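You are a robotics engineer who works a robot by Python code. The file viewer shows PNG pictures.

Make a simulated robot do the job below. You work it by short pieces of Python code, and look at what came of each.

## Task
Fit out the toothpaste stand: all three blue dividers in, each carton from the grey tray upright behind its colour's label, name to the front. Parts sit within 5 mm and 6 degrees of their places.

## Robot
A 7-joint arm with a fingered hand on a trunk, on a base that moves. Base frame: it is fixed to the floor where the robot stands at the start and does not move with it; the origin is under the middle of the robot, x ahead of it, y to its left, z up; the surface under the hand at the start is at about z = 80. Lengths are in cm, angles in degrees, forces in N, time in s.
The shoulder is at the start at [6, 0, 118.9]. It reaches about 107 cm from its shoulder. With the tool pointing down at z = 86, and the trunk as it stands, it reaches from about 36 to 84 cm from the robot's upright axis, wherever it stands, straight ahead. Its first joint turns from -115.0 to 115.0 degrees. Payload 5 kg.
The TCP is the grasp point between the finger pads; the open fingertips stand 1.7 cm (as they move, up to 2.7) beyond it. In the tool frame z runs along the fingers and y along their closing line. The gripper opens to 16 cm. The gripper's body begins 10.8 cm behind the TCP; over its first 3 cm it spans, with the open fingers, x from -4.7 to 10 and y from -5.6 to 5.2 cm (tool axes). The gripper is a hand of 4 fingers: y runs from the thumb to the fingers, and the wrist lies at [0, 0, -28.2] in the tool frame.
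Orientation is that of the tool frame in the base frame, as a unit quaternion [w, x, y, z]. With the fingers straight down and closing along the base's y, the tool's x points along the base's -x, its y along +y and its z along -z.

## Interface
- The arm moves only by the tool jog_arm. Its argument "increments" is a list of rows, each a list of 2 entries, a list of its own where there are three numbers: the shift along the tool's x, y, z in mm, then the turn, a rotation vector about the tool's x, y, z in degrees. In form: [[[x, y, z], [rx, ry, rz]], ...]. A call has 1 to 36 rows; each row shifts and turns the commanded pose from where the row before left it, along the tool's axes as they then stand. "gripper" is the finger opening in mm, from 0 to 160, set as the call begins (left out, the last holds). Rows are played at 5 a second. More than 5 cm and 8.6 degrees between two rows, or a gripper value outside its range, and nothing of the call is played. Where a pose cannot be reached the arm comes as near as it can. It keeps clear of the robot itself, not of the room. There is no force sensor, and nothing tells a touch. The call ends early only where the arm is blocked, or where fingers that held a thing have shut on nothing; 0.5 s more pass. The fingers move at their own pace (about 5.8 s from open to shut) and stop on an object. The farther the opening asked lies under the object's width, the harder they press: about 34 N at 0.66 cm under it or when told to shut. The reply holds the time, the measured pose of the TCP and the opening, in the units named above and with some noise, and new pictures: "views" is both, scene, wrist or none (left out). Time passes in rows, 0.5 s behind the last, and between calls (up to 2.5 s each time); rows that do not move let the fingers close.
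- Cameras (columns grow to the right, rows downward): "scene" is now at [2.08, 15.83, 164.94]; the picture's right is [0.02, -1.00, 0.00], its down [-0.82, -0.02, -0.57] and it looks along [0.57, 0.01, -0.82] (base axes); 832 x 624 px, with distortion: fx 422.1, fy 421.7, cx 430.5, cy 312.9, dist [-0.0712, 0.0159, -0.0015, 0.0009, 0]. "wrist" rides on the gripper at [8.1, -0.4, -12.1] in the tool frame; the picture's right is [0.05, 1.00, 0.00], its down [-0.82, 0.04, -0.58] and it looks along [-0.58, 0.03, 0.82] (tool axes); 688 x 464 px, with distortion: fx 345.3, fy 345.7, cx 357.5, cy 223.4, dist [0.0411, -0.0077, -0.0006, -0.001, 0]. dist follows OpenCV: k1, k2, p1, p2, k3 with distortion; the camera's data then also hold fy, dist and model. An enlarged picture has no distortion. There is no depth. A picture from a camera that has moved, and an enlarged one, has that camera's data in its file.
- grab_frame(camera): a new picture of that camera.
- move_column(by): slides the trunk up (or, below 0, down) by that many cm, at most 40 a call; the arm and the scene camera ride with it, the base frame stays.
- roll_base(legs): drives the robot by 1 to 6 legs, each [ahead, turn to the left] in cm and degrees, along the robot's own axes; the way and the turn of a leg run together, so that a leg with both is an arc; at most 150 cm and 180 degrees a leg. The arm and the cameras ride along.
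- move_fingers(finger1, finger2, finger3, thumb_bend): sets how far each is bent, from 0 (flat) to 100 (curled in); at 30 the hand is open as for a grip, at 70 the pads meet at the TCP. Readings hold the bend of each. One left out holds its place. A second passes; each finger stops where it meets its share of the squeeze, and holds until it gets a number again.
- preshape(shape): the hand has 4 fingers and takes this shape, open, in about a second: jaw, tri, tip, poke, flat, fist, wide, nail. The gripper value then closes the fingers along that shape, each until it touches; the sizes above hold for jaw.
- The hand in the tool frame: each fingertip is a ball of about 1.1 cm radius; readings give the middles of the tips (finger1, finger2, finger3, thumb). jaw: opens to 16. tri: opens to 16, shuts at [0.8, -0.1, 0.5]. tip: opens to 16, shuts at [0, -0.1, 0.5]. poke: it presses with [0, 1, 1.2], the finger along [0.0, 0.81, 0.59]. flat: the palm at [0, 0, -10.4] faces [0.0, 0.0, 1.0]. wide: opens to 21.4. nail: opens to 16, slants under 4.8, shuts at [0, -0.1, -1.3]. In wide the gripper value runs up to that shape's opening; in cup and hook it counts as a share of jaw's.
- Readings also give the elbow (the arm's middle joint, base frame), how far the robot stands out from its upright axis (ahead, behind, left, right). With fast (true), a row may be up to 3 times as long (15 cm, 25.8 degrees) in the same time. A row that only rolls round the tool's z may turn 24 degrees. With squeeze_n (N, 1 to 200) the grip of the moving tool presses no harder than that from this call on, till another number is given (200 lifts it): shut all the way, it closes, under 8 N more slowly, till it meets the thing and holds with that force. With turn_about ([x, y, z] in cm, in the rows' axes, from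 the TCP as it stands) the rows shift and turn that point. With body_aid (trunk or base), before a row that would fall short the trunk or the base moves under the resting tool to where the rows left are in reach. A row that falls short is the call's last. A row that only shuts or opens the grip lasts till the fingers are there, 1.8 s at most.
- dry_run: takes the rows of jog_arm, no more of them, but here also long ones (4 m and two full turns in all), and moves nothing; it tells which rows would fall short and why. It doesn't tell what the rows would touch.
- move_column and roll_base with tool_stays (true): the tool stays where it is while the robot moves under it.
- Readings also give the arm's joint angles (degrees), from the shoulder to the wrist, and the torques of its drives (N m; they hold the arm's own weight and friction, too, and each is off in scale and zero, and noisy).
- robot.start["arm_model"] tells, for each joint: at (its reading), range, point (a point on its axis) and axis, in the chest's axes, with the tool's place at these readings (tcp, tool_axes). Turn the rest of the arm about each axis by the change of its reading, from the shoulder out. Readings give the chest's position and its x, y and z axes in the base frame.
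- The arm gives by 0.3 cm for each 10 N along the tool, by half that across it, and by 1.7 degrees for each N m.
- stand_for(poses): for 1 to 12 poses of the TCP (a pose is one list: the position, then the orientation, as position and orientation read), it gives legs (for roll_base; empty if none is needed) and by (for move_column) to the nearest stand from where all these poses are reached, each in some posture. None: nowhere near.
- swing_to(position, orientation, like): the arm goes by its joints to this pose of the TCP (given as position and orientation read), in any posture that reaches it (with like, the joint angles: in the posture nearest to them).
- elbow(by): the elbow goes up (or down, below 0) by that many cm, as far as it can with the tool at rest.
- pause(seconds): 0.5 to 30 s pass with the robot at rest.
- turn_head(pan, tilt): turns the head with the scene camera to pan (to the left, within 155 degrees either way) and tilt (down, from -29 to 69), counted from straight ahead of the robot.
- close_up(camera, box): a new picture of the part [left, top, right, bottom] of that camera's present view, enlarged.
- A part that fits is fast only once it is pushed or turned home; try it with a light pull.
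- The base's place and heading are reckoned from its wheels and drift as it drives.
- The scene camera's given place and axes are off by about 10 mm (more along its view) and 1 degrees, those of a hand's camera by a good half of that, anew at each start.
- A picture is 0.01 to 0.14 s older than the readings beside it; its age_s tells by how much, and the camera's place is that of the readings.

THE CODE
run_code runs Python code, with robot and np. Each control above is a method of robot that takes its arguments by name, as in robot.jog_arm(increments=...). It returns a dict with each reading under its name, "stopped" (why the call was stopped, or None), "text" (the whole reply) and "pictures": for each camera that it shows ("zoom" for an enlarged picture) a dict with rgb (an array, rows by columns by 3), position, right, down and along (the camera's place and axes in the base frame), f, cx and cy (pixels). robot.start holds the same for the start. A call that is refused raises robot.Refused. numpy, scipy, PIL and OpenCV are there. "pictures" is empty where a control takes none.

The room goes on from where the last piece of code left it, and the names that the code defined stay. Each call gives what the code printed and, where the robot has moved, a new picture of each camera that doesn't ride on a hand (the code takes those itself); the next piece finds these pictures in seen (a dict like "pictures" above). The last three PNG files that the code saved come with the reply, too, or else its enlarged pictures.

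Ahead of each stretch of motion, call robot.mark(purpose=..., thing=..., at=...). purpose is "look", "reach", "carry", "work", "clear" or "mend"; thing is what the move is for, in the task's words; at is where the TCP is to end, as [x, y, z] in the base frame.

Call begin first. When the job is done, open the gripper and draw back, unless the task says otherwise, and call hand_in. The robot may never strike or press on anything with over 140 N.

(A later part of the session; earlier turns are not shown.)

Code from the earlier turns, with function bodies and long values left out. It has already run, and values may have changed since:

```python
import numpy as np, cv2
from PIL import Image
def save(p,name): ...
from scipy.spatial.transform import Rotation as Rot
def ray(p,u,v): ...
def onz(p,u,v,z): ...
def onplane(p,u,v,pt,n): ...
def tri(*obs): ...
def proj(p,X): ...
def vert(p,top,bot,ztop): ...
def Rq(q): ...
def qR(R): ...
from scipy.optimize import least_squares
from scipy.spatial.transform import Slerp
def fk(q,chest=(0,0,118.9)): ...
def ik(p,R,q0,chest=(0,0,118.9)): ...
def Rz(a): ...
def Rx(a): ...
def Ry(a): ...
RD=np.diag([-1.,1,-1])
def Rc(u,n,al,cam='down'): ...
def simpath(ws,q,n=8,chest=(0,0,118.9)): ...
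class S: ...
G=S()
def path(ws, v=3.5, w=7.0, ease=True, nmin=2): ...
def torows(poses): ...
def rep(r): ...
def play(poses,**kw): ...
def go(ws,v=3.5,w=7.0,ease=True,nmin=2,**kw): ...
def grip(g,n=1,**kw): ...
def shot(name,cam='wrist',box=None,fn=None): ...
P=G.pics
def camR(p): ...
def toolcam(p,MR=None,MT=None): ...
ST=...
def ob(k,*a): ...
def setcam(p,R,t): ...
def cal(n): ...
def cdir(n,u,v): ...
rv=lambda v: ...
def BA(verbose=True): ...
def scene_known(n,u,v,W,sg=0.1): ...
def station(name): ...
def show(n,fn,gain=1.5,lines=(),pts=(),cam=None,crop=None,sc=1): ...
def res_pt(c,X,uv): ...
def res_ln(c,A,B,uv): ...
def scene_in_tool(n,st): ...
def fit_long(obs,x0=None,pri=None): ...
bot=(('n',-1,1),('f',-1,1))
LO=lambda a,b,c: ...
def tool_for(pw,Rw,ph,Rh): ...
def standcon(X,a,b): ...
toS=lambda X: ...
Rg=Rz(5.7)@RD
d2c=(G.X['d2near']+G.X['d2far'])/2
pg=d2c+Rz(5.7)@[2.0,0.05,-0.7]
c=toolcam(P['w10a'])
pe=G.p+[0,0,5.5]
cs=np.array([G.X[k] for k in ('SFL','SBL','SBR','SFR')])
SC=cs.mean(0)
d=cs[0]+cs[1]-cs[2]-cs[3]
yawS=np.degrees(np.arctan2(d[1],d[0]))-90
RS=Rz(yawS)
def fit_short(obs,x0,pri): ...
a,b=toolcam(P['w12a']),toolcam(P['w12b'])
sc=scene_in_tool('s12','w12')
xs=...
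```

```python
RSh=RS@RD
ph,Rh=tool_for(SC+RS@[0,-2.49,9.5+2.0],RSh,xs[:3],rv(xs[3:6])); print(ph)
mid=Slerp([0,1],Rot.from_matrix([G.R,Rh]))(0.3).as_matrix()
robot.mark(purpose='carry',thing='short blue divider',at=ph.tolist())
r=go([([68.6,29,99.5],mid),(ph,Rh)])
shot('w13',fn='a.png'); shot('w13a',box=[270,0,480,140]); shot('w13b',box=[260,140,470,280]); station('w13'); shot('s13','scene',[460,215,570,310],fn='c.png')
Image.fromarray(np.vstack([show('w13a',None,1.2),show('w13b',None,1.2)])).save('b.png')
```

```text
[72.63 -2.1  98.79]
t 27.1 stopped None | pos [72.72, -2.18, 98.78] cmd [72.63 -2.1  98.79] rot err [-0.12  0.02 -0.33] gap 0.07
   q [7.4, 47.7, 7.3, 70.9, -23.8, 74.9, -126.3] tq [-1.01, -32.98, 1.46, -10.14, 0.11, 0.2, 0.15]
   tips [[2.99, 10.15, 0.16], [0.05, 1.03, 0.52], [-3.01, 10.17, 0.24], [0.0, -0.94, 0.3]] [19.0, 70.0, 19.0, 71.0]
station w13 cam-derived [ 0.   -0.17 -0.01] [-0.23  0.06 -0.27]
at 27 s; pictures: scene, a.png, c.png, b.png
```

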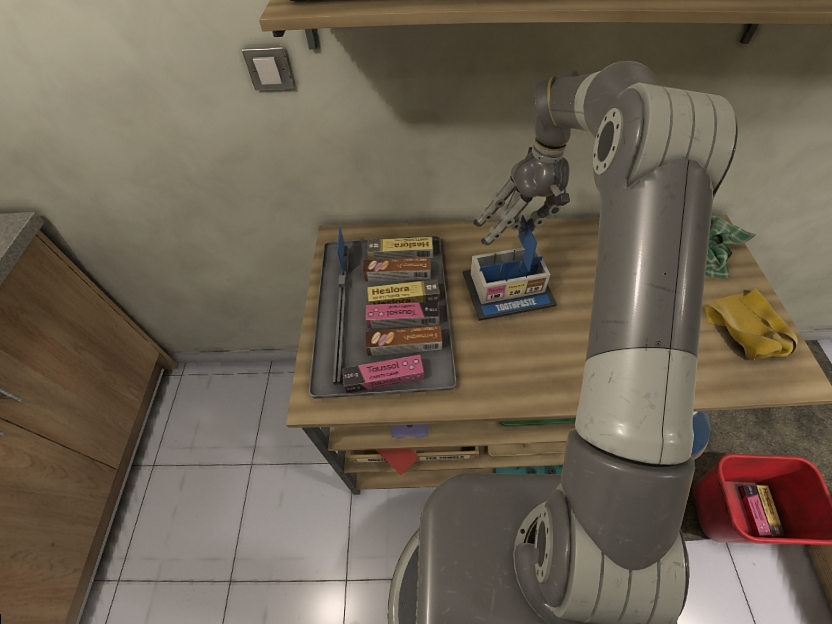

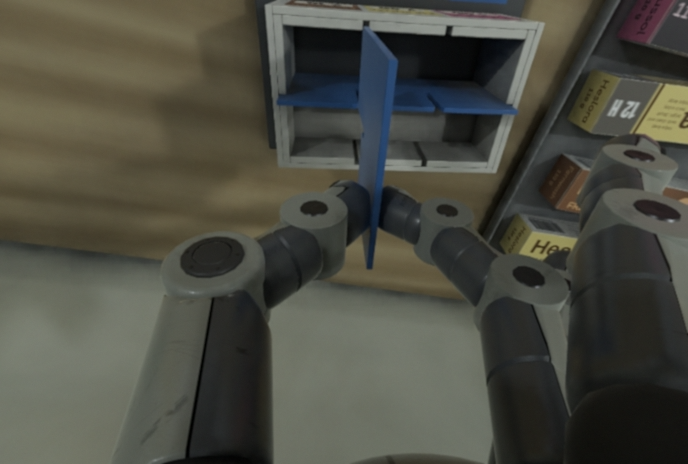

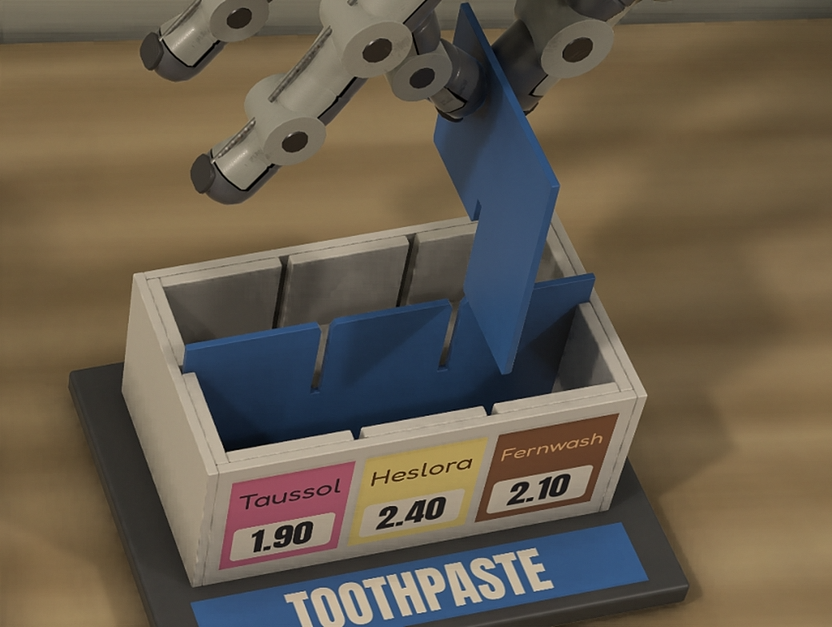

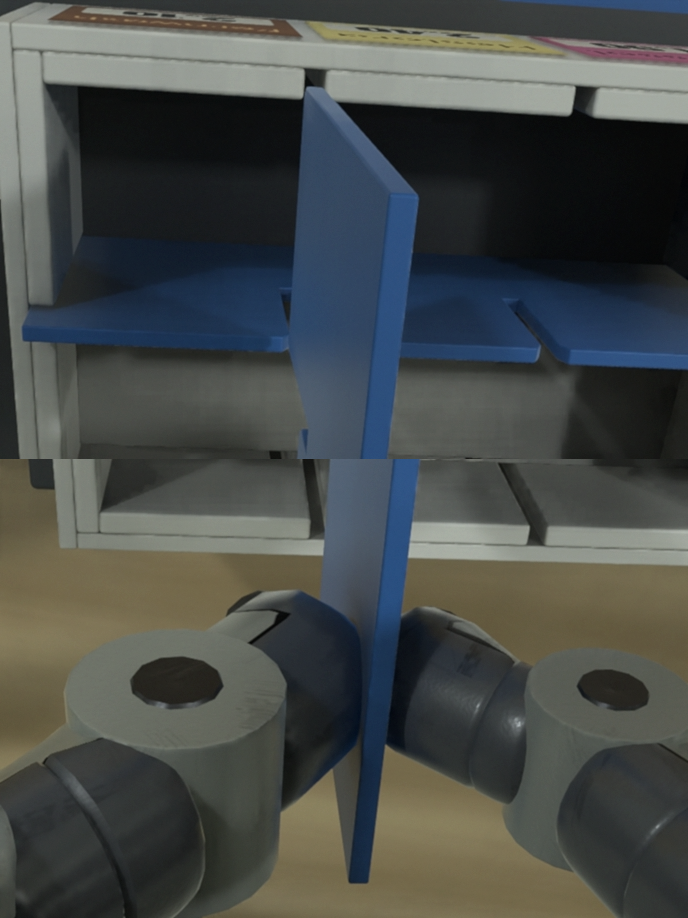

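```python
frS=lambda x:SC+RS@np.array(x,float)
def locate(name,obs):
    t0,R0=ST[name]
    def f(x):
        t,R=t0+x[:3],rv(x[3:])@R0; r=[x/[.07,.07,.07,.12,.12,.12]]
        for n,X,uv in obs: r.append(res_pt(setcam(P[n],R@G.MR,t+R@G.MT),frS(X),uv)/np.hypot(1,P[n]['f']*0.0008))
        return np.concatenate(r)
    s=least_squares(f,np.zeros(6)); G.STc[name]=(t0+s.x[:3],rv(s.x[3:])@R0); print('locate',s.x,'res',s.fun[6:].round(1)); return G.STc[name]
F1,F2,R1,R2=[-4.53,2.5,0],[-4.53,-2.5,0],[4.53,2.5,0],[4.53,-2.5,0]
cFL,cBL,cBR,cFR=[-4.93,8.24,0],[4.93,8.24,0],[4.93,-8.24,0],[-4.93,-8.24,0]
t,R=locate('w13',[('w13a',F2,(315,69)),('w13a',F1,(586,87)),('w13b',cBR,(60,88)),('w13b',R2,(318,80)),('w13b',R1,(537,86)),('w13',cFL,(544,23)),('w13',cBL,(496,173))])
a,b=toolcam(P['w13a']),toolcam(P['w13b']); sc=scene_in_tool('s13','w13')
xs=fit_short([(a,('n',-1,0),(389,194),1),(a,('n',1,0),(418,196),1),(a,('n',-1,1),(307,86),1),(a,('n',1,1),(324,87),1),(a,bot,(290,340),1),(b,('f',-1,0),(350,424),1),(b,('f',1,0),(368,424),1),
 (sc,('n',1,0),(551,184),2),(sc,('n',1,1),(502,375),2),(sc,('f',1,0),(462,3),2)],xs,np.array([.2,.4,.2,10,2,3,.05,.3,.01]))
Rh_=rv(xs[3:6])
print('corners',toS([t+R@(xs[:3]+Rh_@[s*xs[6]/2,0,h*xs[7]]) for s in (1,-1) for h in (0,1)]))
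pt_,Rt_=tool_for(frS([0,-2.5,xs[7]+0.35]),RSh,xs[:3],Rh_)
pc=pt_-(t-G.p); Rc_=G.R@R.T@Rt_; print(pc-G.p,np.degrees(Rot.from_matrix(Rc_@G.R.T).as_rotvec()))
robot.mark(purpose='carry',thing='short blue divider',at=pc.tolist())
r=go([(pc,Rc_)],v=0.9)
shot('w14'); shot('w14a',box=[270,0,480,140]); shot('w14b',box=[260,140,470,280]); shot('w14c',box=[310,0,424,76]); station('w14'); shot('s14','scene',[490,225,560,295],fn='c.png')
Image.fromarray(np.vstack([show('w14a',None,1.2),show('w14b',None,1.2)])).save('b.png'); show('w14c','a.png',1.2);
```

```text
locate [-0.01 -0.05  0.   -0.02  0.05 -0.08] res [ 0.1  0.4  0.6  0.  -0.1  0.2 -0.3 -0.5 -1.4 -0.2  1.2 -0.1 -0.  -0.1]
fit [ 1.96  0.27 -0.77  3.81 -1.04  0.46  8.88  9.48  0.28] res 1.0 sd [0.03 0.01 0.04 0.09 0.09 0.08 0.04 0.1  0.01]
corners [[-4.45 -2.58 11.52]
 [-4.45 -2.66  2.04]
 [ 4.43 -2.61 11.52]
 [ 4.43 -2.69  2.04]]
[-0.02  0.11 -1.69] [0.46 0.12 0.2 ]
t 28.1 stopped None | pos [72.7, -1.91, 96.96] cmd [72.62 -1.99 97.1 ] rot err [-0.11 -0.05 -0.06] gap 0.07
   q [7.7, 48.9, 7.7, 71.5, -23.1, 72.8, -126.0] tq [-0.39, -33.58, 1.78, -9.65, 0.21, 0.16, 0.11]
   tips [[2.99, 10.15, 0.16], [0.05, 1.03, 0.52], [-3.01, 10.17, 0.24], [0.0, -0.94, 0.3]] [19.0, 70.0, 19.0, 71.0]
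station w14 cam-derived [-0.05  0.11  0.04] [-0.19 -0.12 -0.06]
at 28 s; pictures: scene, c.png, b.png, a.png
```

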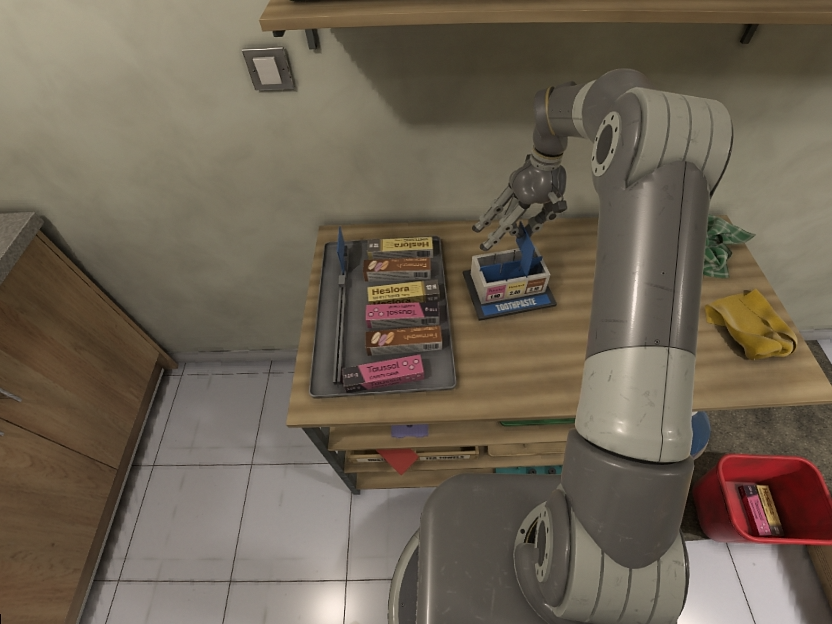

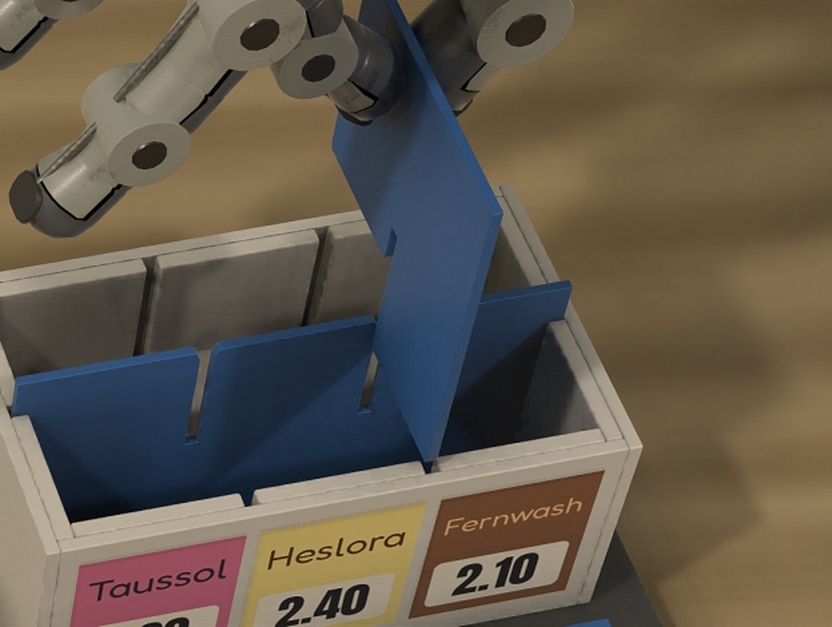

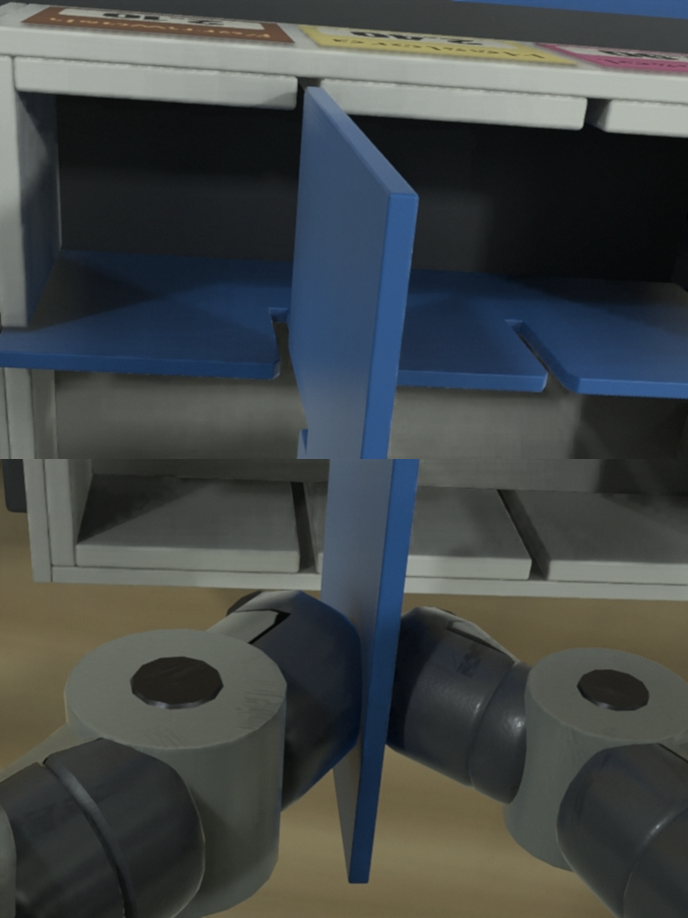

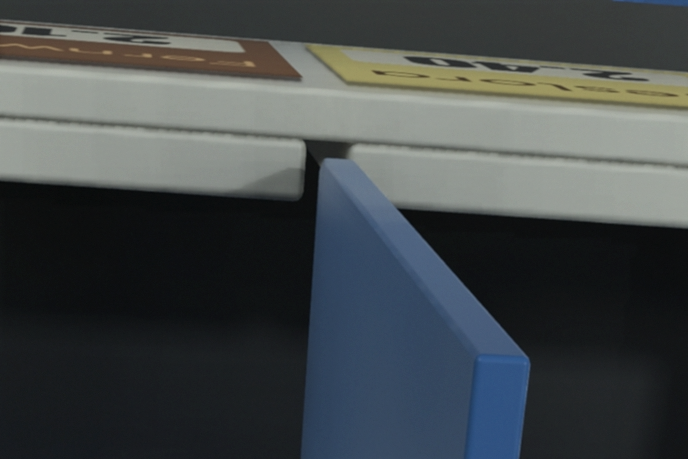

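```python
t,R=locate('w14',[('w14c',F2,(327,141)),('w14a',F1,(597,99)),('w14b',cBR,(32,122)),('w14b',R2,(308,113)),('w14b',R1,(540,121))])
print('corners',toS([t+R@(xs[:3]+Rh_@[s*xs[6]/2,0,h*xs[7]]) for s in (1,-1) for h in (0,1)]))
p1=G.p+RS@[-0.04,-0.065,-0.1]
robot.mark(purpose='carry',thing='short blue divider',at=(p1-[0,0,7]).tolist())
r=play([(p1,G.R),(p1-[0,0,0.2],G.R),(p1-[0,0,0.5],G.R),(p1-[0,0,0.8],G.R)])
shot('w15c',box=[310,0,424,76]); station('w15'); shot('s15','scene',[490,225,560,295],fn='c.png'); show('w15c','a.png',1.2);
```

```text
locate [-0.03 -0.05 -0.01 -0.04  0.05 -0.04] res [-0.4  0.2  1.7 -0.5  0.8  0.3 -0.6  0.3 -2.  -0.6]
corners [[-4.45 -2.39  9.77]
 [-4.44 -2.4   0.29]
 [ 4.43 -2.36  9.79]
 [ 4.45 -2.37  0.3 ]]
t 29.3 stopped None | pos [72.58, -2.01, 96.29] cmd [72.6  -2.06 96.2 ] rot err [-0.11 -0.05 -0.06] gap 0.07
   q [7.8, 49.5, 7.8, 71.8, -22.8, 71.7, -125.7] tq [-0.32, -33.24, 1.6, -9.95, 0.22, 0.18, 0.09]
   tips [[2.99, 10.15, 0.16], [0.05, 1.03, 0.52], [-3.01, 10.17, 0.24], [0.0, -0.94, 0.3]] [19.0, 70.0, 19.0, 71.0]
station w15 cam-derived [0.   0.01 0.01] [-0.17 -0.08 -0.08]
at 29 s; pictures: scene, c.png, a.png
```

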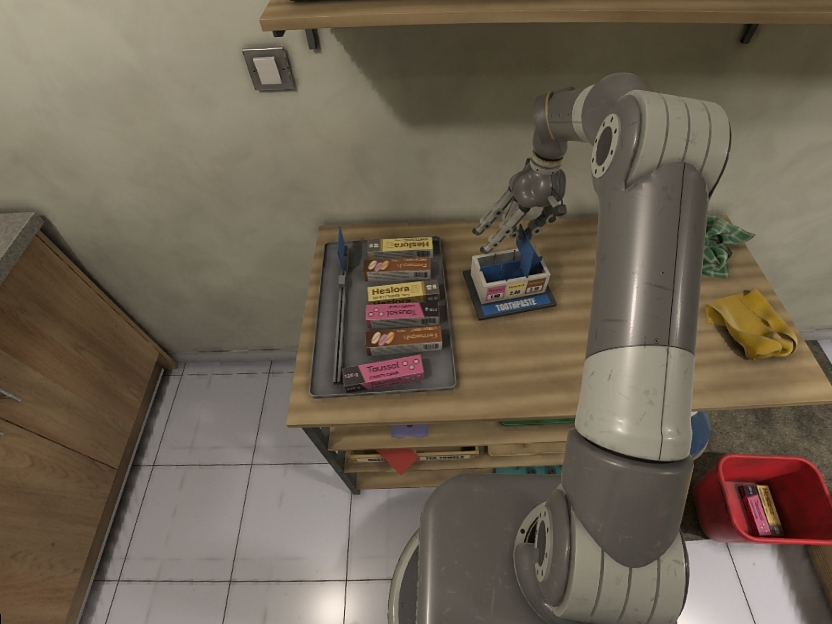

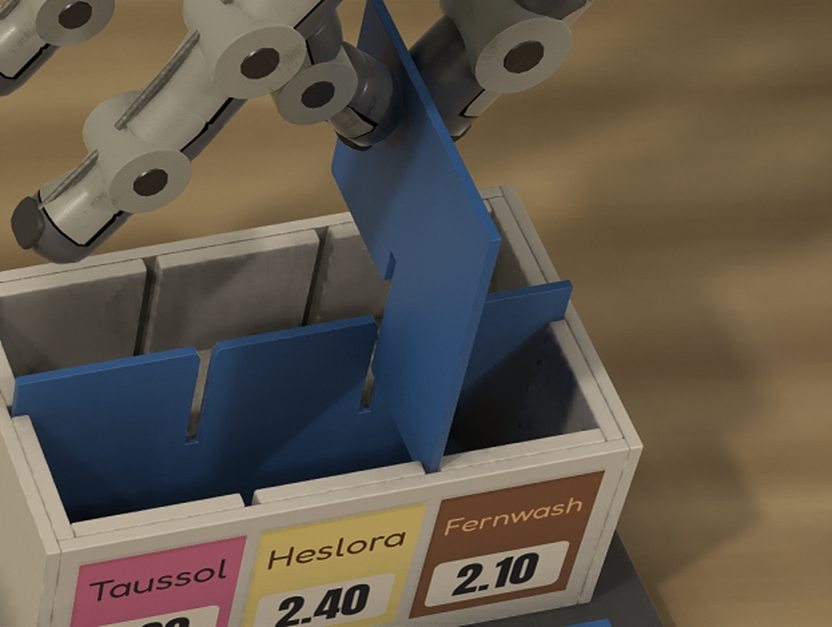

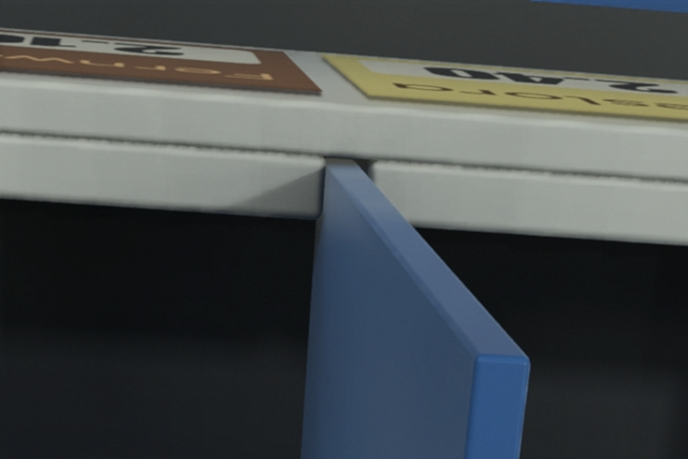

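```python
r=go([(G.p+RS@[0,-0.015,-2.8],None)],v=0.7)
shot('w16a',box=[270,0,480,140]); shot('w16b',box=[260,140,470,280]); station('w16'); shot('s16','scene',[490,225,560,295],fn='c.png')
Image.fromarray(np.vstack([show('w16a',None,1.2),show('w16b',None,1.2)])).save('b.png')
```

```text
t 30.9 stopped None | pos [72.6, -2.1, 93.32] cmd [72.6  -2.08 93.4 ] rot err [-0.23 -0.07 -0.06] gap 0.07
   q [7.9, 51.6, 7.9, 72.3, -22.2, 68.6, -124.6] tq [-0.38, -34.1, 1.58, -9.59, 0.27, 0.22, 0.12]
   tips [[2.99, 10.15, 0.16], [0.05, 1.03, 0.52], [-3.01, 10.17, 0.24], [0.0, -0.94, 0.3]] [19.0, 70.0, 19.0, 71.0]
station w16 cam-derived [-0.03  0.04 -0.13] [-0.26 -0.17  0.03]
at 31 s; pictures: scene, c.png, b.png
```

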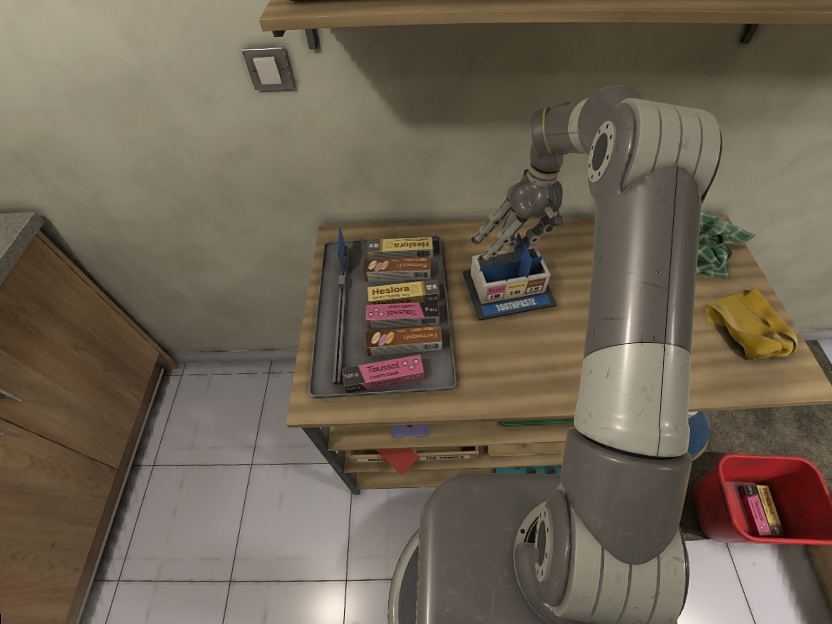

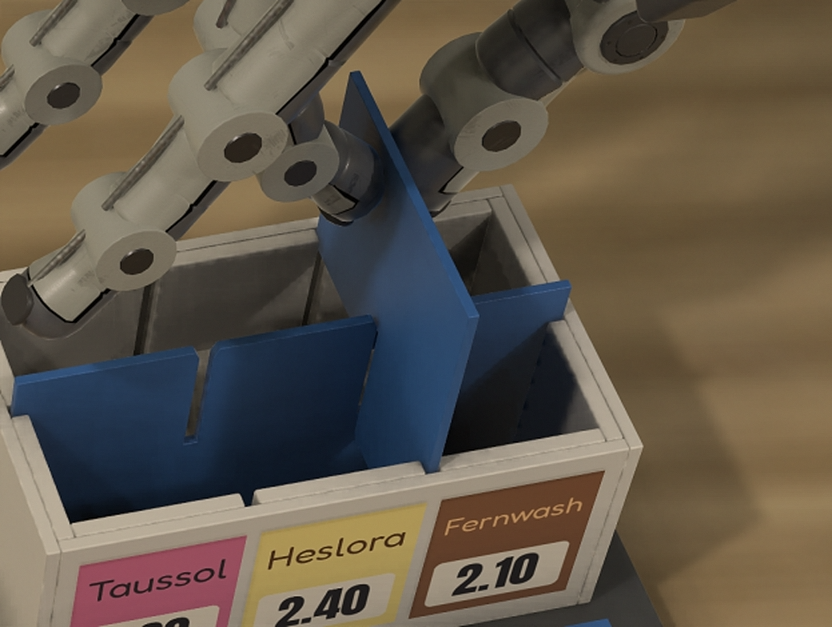

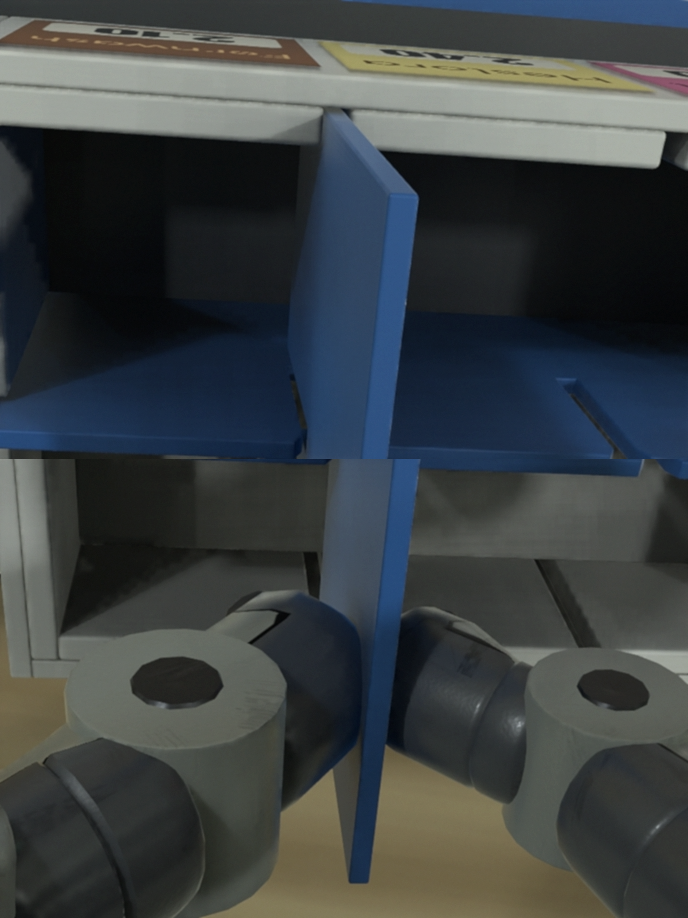

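```python
r=go([(G.p+[0,0,-3.47],None)],v=0.8)
shot('w17a',box=[270,0,480,140]); shot('w17',fn='a.png'); station('w17'); shot('s17','scene',[460,215,570,310],fn='c.png'); show('w17a','b.png',1.2);
```

```text
t 32.3 stopped None | pos [72.59, -2.08, 90.06] cmd [72.6  -2.08 89.93] rot err [-0.11 -0.05 -0.06] gap 0.09
   q [8.0, 54.4, 8.0, 72.4, -21.6, 65.1, -123.4] tq [-0.16, -32.44, 1.89, -8.71, 0.25, 0.12, 0.14]
   tips [[2.99, 10.15, 0.16], [0.05, 1.03, 0.52], [-3.01, 10.17, 0.24], [0.0, -0.94, 0.3]] [19.0, 70.0, 19.0, 71.0]
station w17 cam-derived [-0.04  0.06  0.2 ] [-0.19 -0.18 -0.01]
at 32 s; pictures: scene, a.png, c.png, b.png
```

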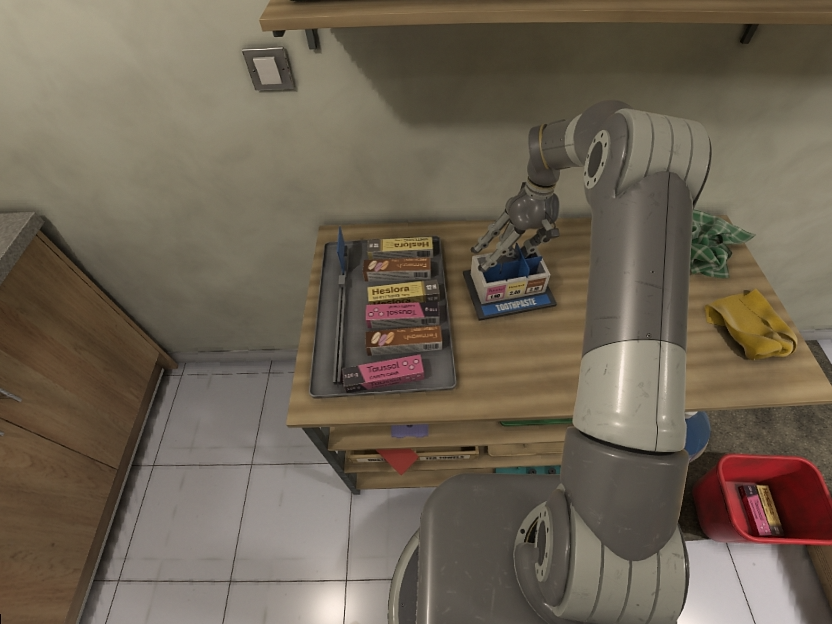

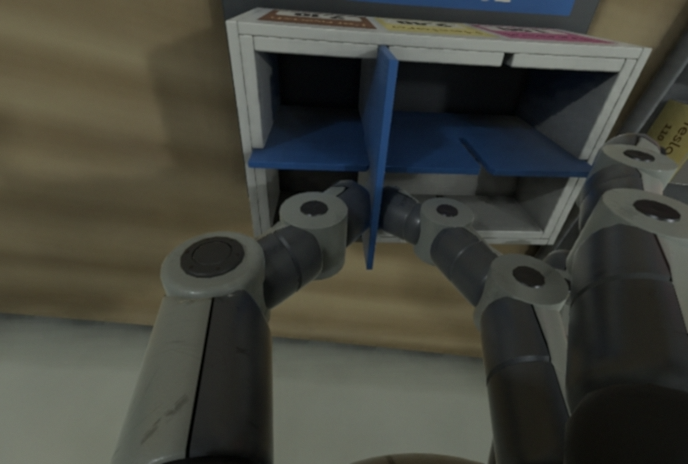

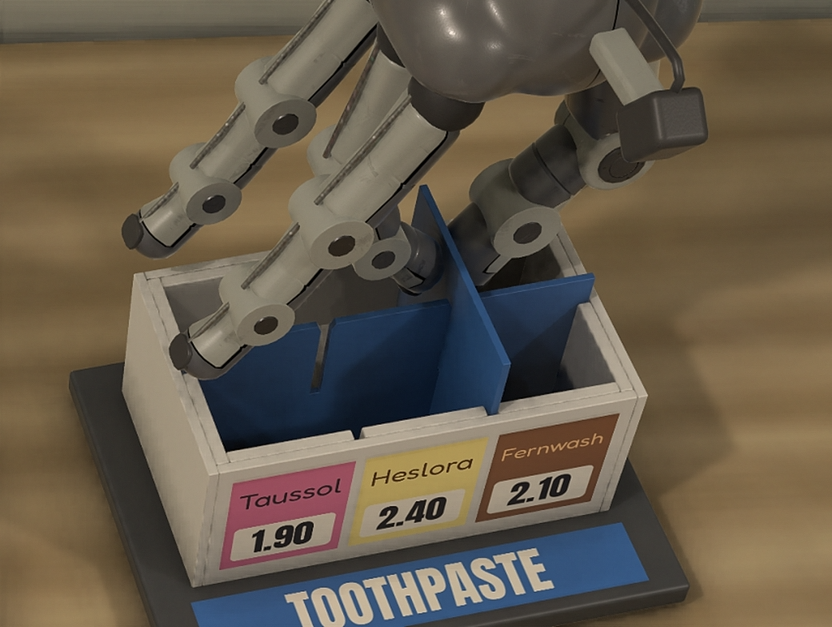

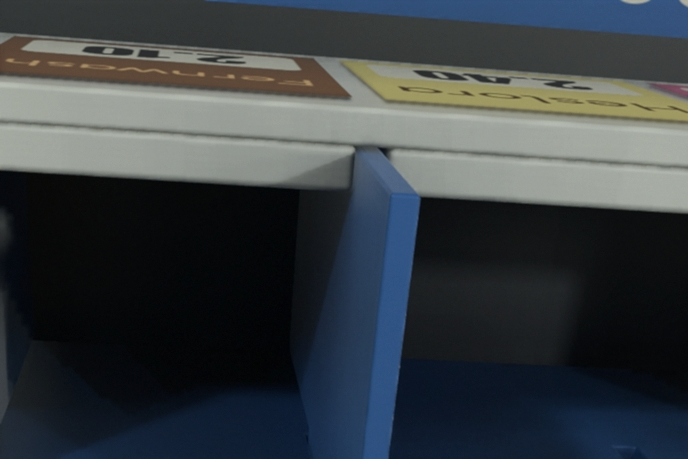

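```python
d3c=(G.X['d3near']+G.X['d3far'])/2; print(G.X['d3near'],G.X['d3far'])
Rg=Rz(5.7)@Ry(-12)@RD; pg=d3c+Rz(5.7)@[-2.15,-0.05,-0.72]; print(pg,Rg[:,2],ik(pg,Rg,np.array(G.last['joint angles'])))
robot.mark(purpose='clear',thing='short blue divider',at=(G.p+[0,0,5]).tolist())
grip(24)
robot.mark(purpose='reach',thing='last blue divider',at=pg.tolist())
r=go([(G.p+[0,0.2,4.5],None),(pg+[-0.8,-1,5.3],Rg),(pg,Rg)],v=3.3)
shot('w18',fn='b.png'); shot('w18a',box=[240,80,510,260],fn='c.png'); station('w18')
```

```text
[72.16 42.15 89.74] [80.92 43.03 89.81]
[74.41 42.33 89.06] [ 0.21  0.02 -0.98] (array([-33.49,  69.56,   0.61,  44.04, -25.33,  65.66, -76.34]), np.float64(0.0009378889760089855))
t 33.8 stopped None | pos [72.56, -2.07, 90.03] cmd [72.6  -2.08 89.93] rot err [-0.11 -0.05 -0.06] gap 2.57
   q [8.0, 54.5, 8.0, 72.4, -21.6, 65.0, -123.3] tq [-0.45, -34.26, 1.73, -9.13, 0.14, 0.27, 0.11]
   tips [[3.04, 12.38, -1.46], [0.03, 2.21, 0.61], [-2.99, 12.39, -1.44], [0.02, -2.56, 0.41]] [2.0, 64.0, 2.0, 63.0]
t 38.1 stopped None | pos [74.42, 42.38, 89.11] cmd [74.41 42.33 89.06] rot err [-0.01  0.17 -0.17] gap 2.57
   q [-33.1, 69.4, 1.6, 44.3, -26.3, 65.6, -75.8] tq [-0.05, -38.57, 0.36, -10.42, 0.03, -0.32, 0.15]
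   tips [[3.04, 12.38, -1.46], [0.03, 2.21, 0.61], [-3.05, 12.45, -1.48], [0.02, -2.56, 0.41]] [2.0, 64.0, 2.0, 63.0]
station w18 cam-derived [-0.11  0.2   0.06] [ 0.04  0.1  -0.13]
at 38 s; pictures: scene, b.png, c.png
```

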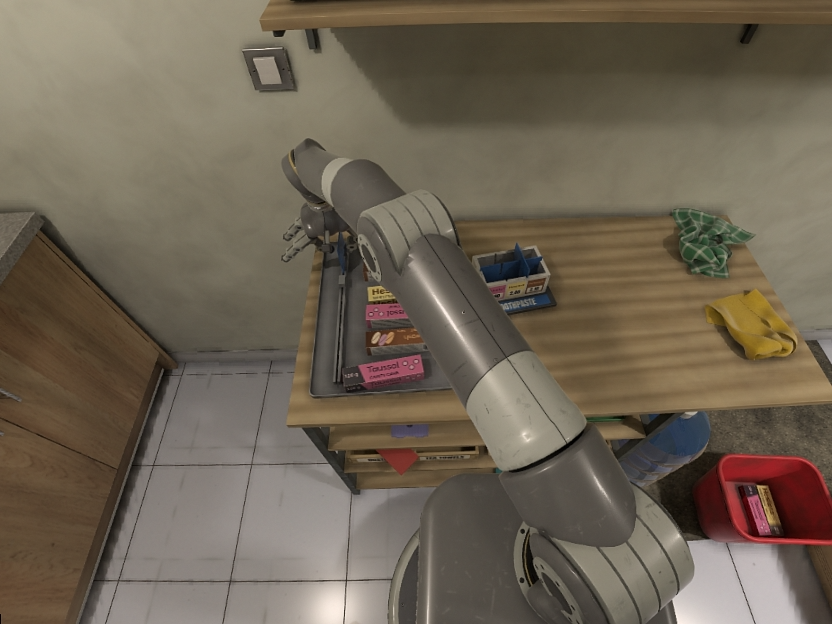

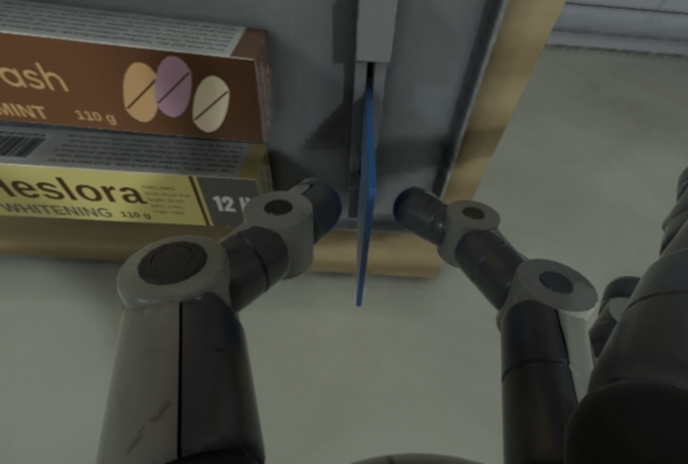

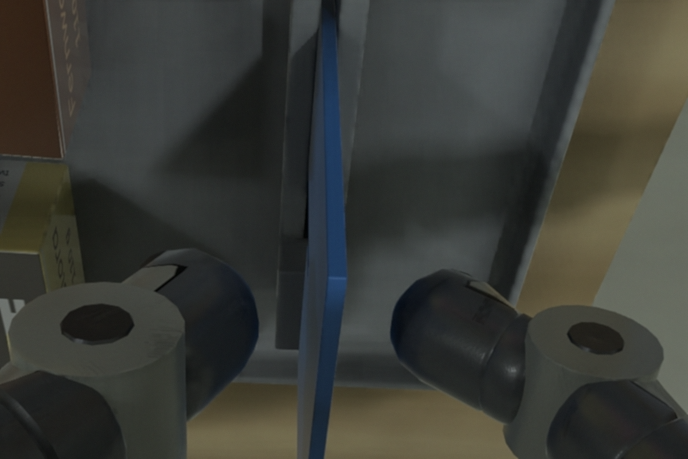

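```python
shot('w18b',box=[0,0,345,230]); station('w18')
r=grip(0,squeeze_n=20)
Rin=rv([3.7,0,0.4])@Rg.T@Rz(5.7)@RD; pin=rv([3.7,0,0.4])@(Rg.T@(d3c-pg)*[1,0,1])+[0,0.21,0]
ph,Rh=tool_for(frS([0,2.5,9.5+2.0]),RSh,pin,Rin); print(ph)
mid=Slerp([0,1],Rot.from_matrix([G.R,Rh]))(0.3).as_matrix()
robot.mark(purpose='carry',thing='last blue divider',at=ph.tolist())
ps=[(G.p+[0,0,z],G.R) for z in (0.6,1.8,3.4)]
p_,R_=G.p.copy(),G.R.copy(); G.p=ps[-1][0]
ps+=path([(p_+[0,0,6],None),([72,31,99.5],mid),(ph,Rh)],v=3.2); G.p=p_
r=play(ps)
shot('w19',fn='a.png'); shot('w19a',box=[260,50,470,190]); shot('w19b',box=[260,175,470,315]); station('w19'); shot('s19','scene',[460,215,570,310],fn='c.png')
Image.fromarray(np.vstack([show('w19a',None,1.2),show('w19b',None,1.2)])).save('b.png')
```

```text
station w18 cam-derived [-0.11  0.2   0.06] [ 0.04  0.1  -0.13]
t 39.8 stopped None | pos [74.43, 42.4, 89.11] cmd [74.41 42.33 89.06] rot err [ 0.09  0.17 -0.04] gap 0.02
   q [-33.1, 69.4, 1.7, 44.3, -26.2, 65.5, -75.8] tq [0.11, -38.67, -0.08, -10.55, -0.13, -0.33, 0.08]
   tips [[2.97, 11.31, -0.51], [-0.01, 0.76, 0.56], [-3.01, 11.31, -0.58], [0.02, -1.15, 0.24]] [12.0, 71.0, 11.0, 70.0]
[67.46  1.74 98.85]
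t 43.9 stopped None | pos [67.5, 1.86, 98.83] cmd [67.46  1.74 98.85] rot err [ 0.26 -0.08 -0.47] gap 0.03
   q [10.2, 33.0, 11.2, 99.0, -10.1, 44.0, -118.2] tq [-0.28, -27.01, 1.52, -8.98, 0.14, -0.19, 0.1]
   tips [[3.06, 9.53, 0.47], [-0.01, 0.76, 0.56], [-2.97, 9.92, 0.31], [0.02, -1.15, 0.24]] [27.0, 71.0, 24.0, 70.0]
station w19 cam-derived [-0.03  0.06  0.09] [ 0.1  -0.04 -0.28]
at 44 s; pictures: scene, a.png, c.png, b.png
```

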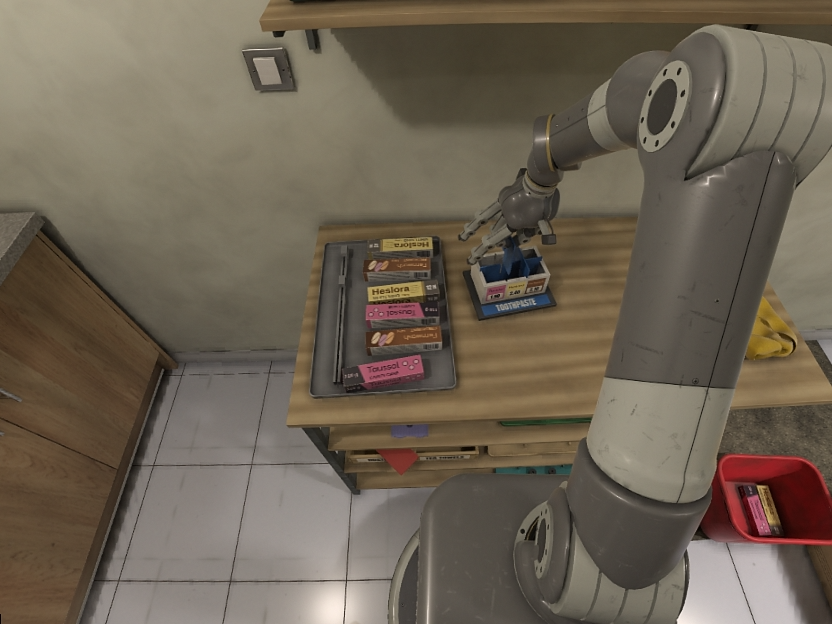

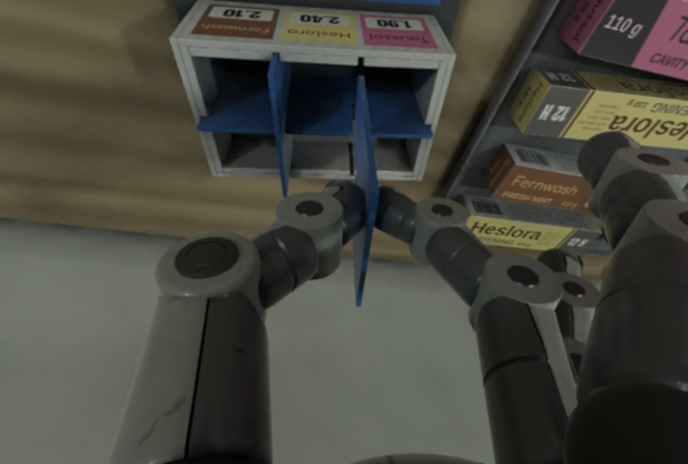

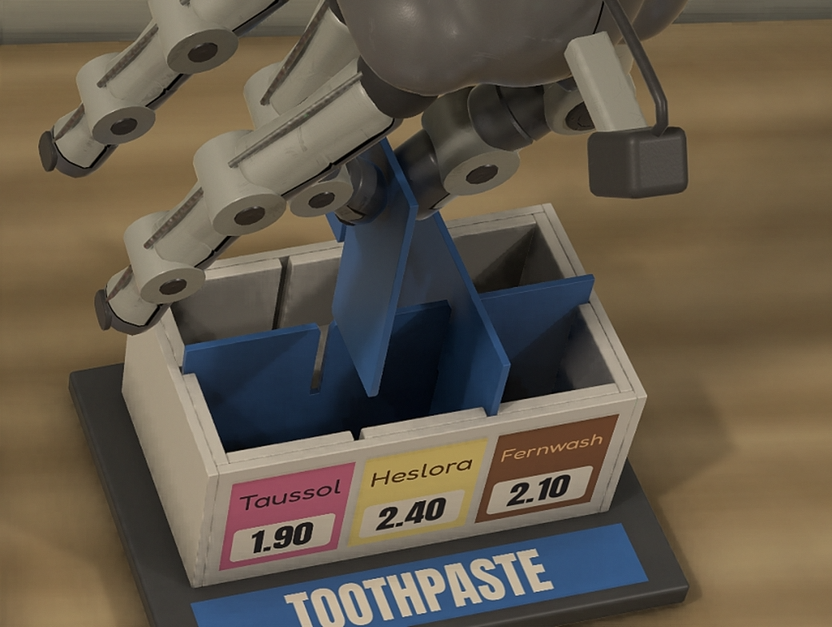

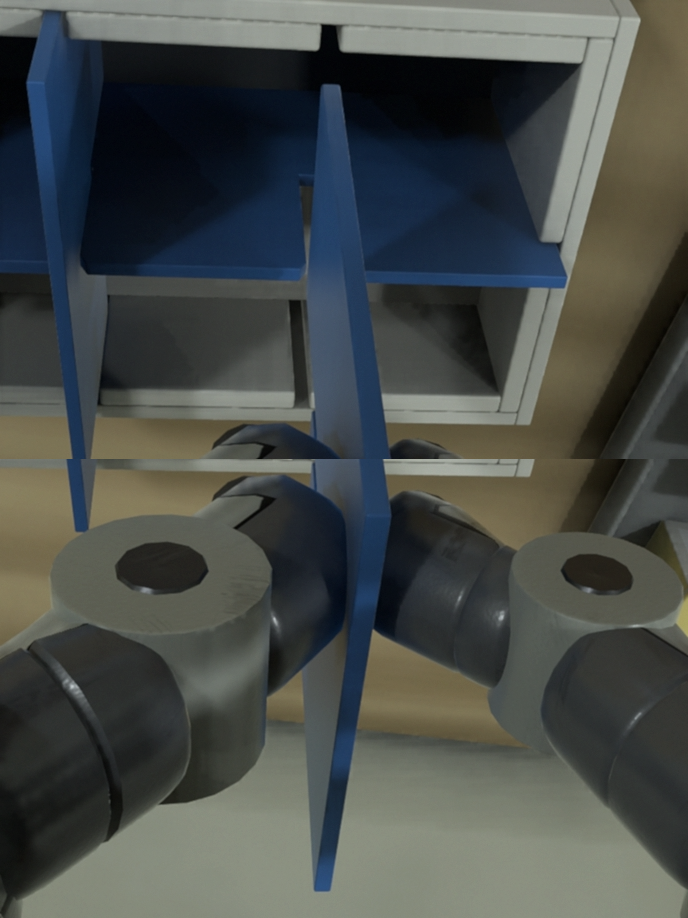

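```python
t,R=locate('w19',[('w19a',F1,(330,25)),('w19a',cFL,(641,17)),('w19a',cBL,(531,426)),('w19a',R1,(302,408)),('w19',cFR,(169,38)),('w19',cBR,(212,177))])
a,b=toolcam(P['w19a']),toolcam(P['w19b']); sc=scene_in_tool('s19','w19')
x0=np.r_[pin,np.degrees(Rot.from_matrix(Rin).as_rotvec()),xs[6:]]; print(x0)
xs2=fit_short([(b,('n',-1,0),(365,57),1),(b,('n',1,0),(391,58),1),(a,('n',-1,1),(322,84),1),(a,('n',1,1),(340,85),1),(a,bot,(310,270),1),(b,('f',-1,0),(314,432),1),(b,('f',1,0),(330,432),1),(b,(('f',-1,0),('f',-1,1)),(304,260),1.5),
 (sc,('n',1,0),(410,207),2),(sc,('n',1,1),(369,397),2)],x0,np.array([.2,.4,.2,10,2,3,.03,.1,.01]))
Rh_=rv(xs2[3:6])
print('corners',toS([t+R@(xs2[:3]+Rh_@[s*xs2[6]/2,0,h*xs2[7]]) for s in (1,-1) for h in (0,1)]))
pt_,Rt_=tool_for(frS([0,2.5,xs2[7]+0.35]),RSh,xs2[:3],Rh_)
pc=pt_-(t-G.p); Rc_=G.R@R.T@Rt_; print(pc-G.p,np.degrees(Rot.from_matrix(Rc_@G.R.T).as_rotvec()))
```

```text
locate [-0.07 -0.02 -0.05 -0.02  0.1  -0.08] res [ 0.4 -0.2  0.3  0.7 -0.3 -0.8 -0.4 -0.  -0.8 -0.1  0.5 -0.8]
[-2.25  0.21 -0.26  3.64 12.    0.79  8.88  9.48  0.28]
fit [-2.39  0.03 -0.39  3.55 12.41  0.47  8.88  9.41  0.29] res 0.9 sd [0.03 0.01 0.04 0.08 0.14 0.09 0.03 0.07 0.01]
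corners [[-4.38  2.36 11.64]
 [-4.45  2.38  2.23]
 [ 4.49  2.36 11.57]
 [ 4.42  2.38  2.16]]
[-0.08  0.13 -1.86] [-0.06 -0.46  0.  ]
at 44 s; pictures: none, as the robot has not moved
```

```python
pc=pc+RS@[0,-0.04,0]
robot.mark(purpose='carry',thing='last blue divider',at=(pc-[0,0,7.1]).tolist())
r=go([(pc,Rc_)],v=0.9)
shot('w20'); shot('w20a',box=[260,50,470,190]); shot('w20c',box=[305,45,419,121]); station('w20'); shot('s20','scene',[470,235,540,305],fn='c.png')
show('w20a','b.png',1.2); show('w20c','a.png',1.2);
```

```text
t 45.0 stopped None | pos [67.27, 1.94, 96.97] cmd [67.39  1.83 96.98] rot err [ 0.23  0.13 -0.38] gap 0.03
   q [10.1, 34.3, 11.3, 100.1, -9.6, 40.7, -117.2] tq [-0.42, -27.73, 1.93, -8.63, 0.32, -0.2, 0.15]
   tips [[3.06, 9.53, 0.47], [-0.01, 0.76, 0.56], [-2.97, 9.92, 0.31], [0.02, -1.15, 0.24]] [27.0, 71.0, 24.0, 70.0]
station w20 cam-derived [-0.28 -0.01  0.06] [ 0.2   0.09 -0.33]
at 45 s; pictures: scene, c.png, b.png, a.png
```

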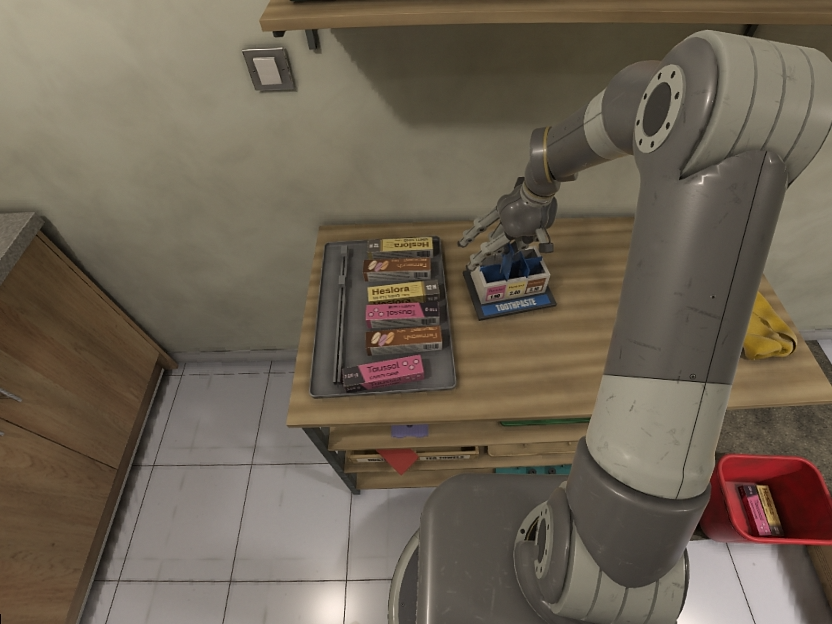

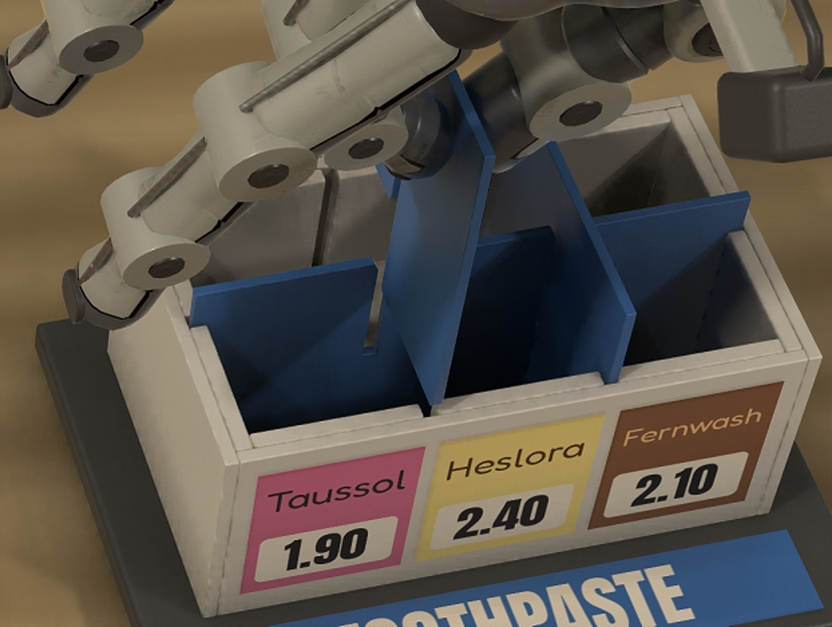

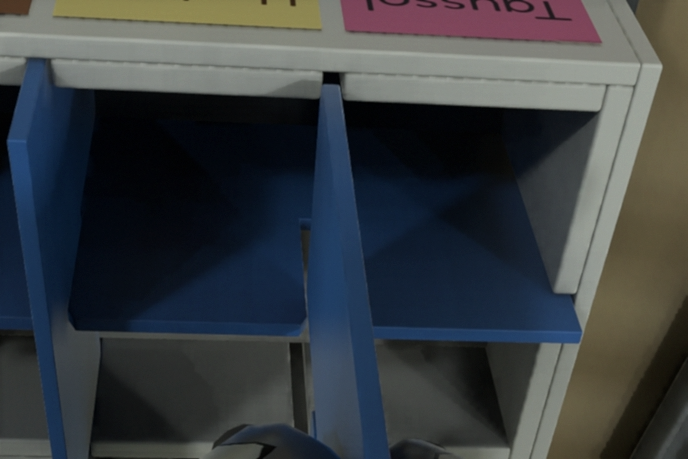

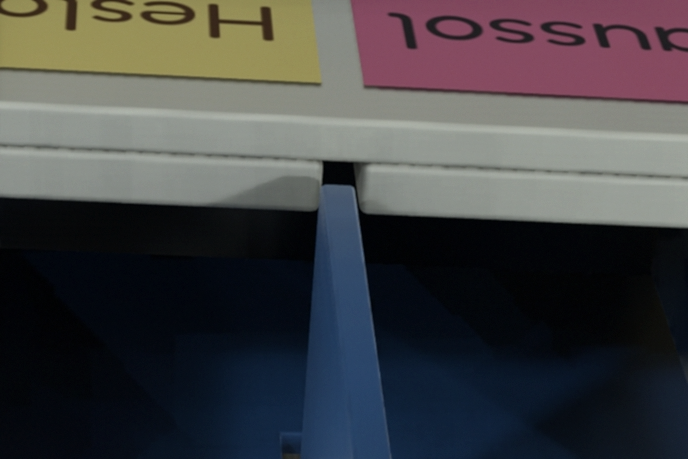

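```python
t,R=locate('w20',[('w20c',F1,(343,162)),('w20a',cFL,(663,64))])
print('corners',toS([t+R@(xs2[:3]+Rh_@[s*xs2[6]/2,0,h*xs2[7]]) for s in (1,-1) for h in (0,1)]))
p1=G.p+RS@[0,0.045,-0.1]
r=play([(p1,G.R),(p1-[0,0,0.2],G.R),(p1-[0,0,0.5],G.R),(p1-[0,0,0.85],G.R)])
shot('w21c',box=[305,45,419,121]); shot('w21b',box=[260,130,470,270]); station('w21'); shot('s21','scene',[470,235,540,305],fn='c.png'); show('w21c','a.png',1.2); show('w21b','b.png',1.2);
```

```text
locate [-0.01 -0.03  0.    0.    0.01 -0.02] res [-0.3 -0.4  0.2  0.5]
corners [[-4.49  2.44  9.81]
 [-4.49  2.45  0.4 ]
 [ 4.39  2.45  9.8 ]
 [ 4.39  2.46  0.4 ]]
t 46.1 stopped None | pos [67.22, 1.83, 96.11] cmd [67.38  1.87 96.03] rot err [ 0.24  0.02 -0.38] gap 0.03
   q [10.1, 35.1, 11.2, 100.4, -9.4, 39.3, -116.7] tq [0.1, -28.13, 2.12, -8.58, 0.25, -0.23, 0.09]
   tips [[3.06, 9.53, 0.47], [-0.01, 0.76, 0.56], [-2.97, 9.92, 0.31], [0.02, -1.15, 0.24]] [27.0, 71.0, 24.0, 70.0]
station w21 cam-derived [-0.12  0.06  0.03] [ 0.2  -0.01 -0.31]
at 46 s; pictures: scene, c.png, a.png, b.png
```

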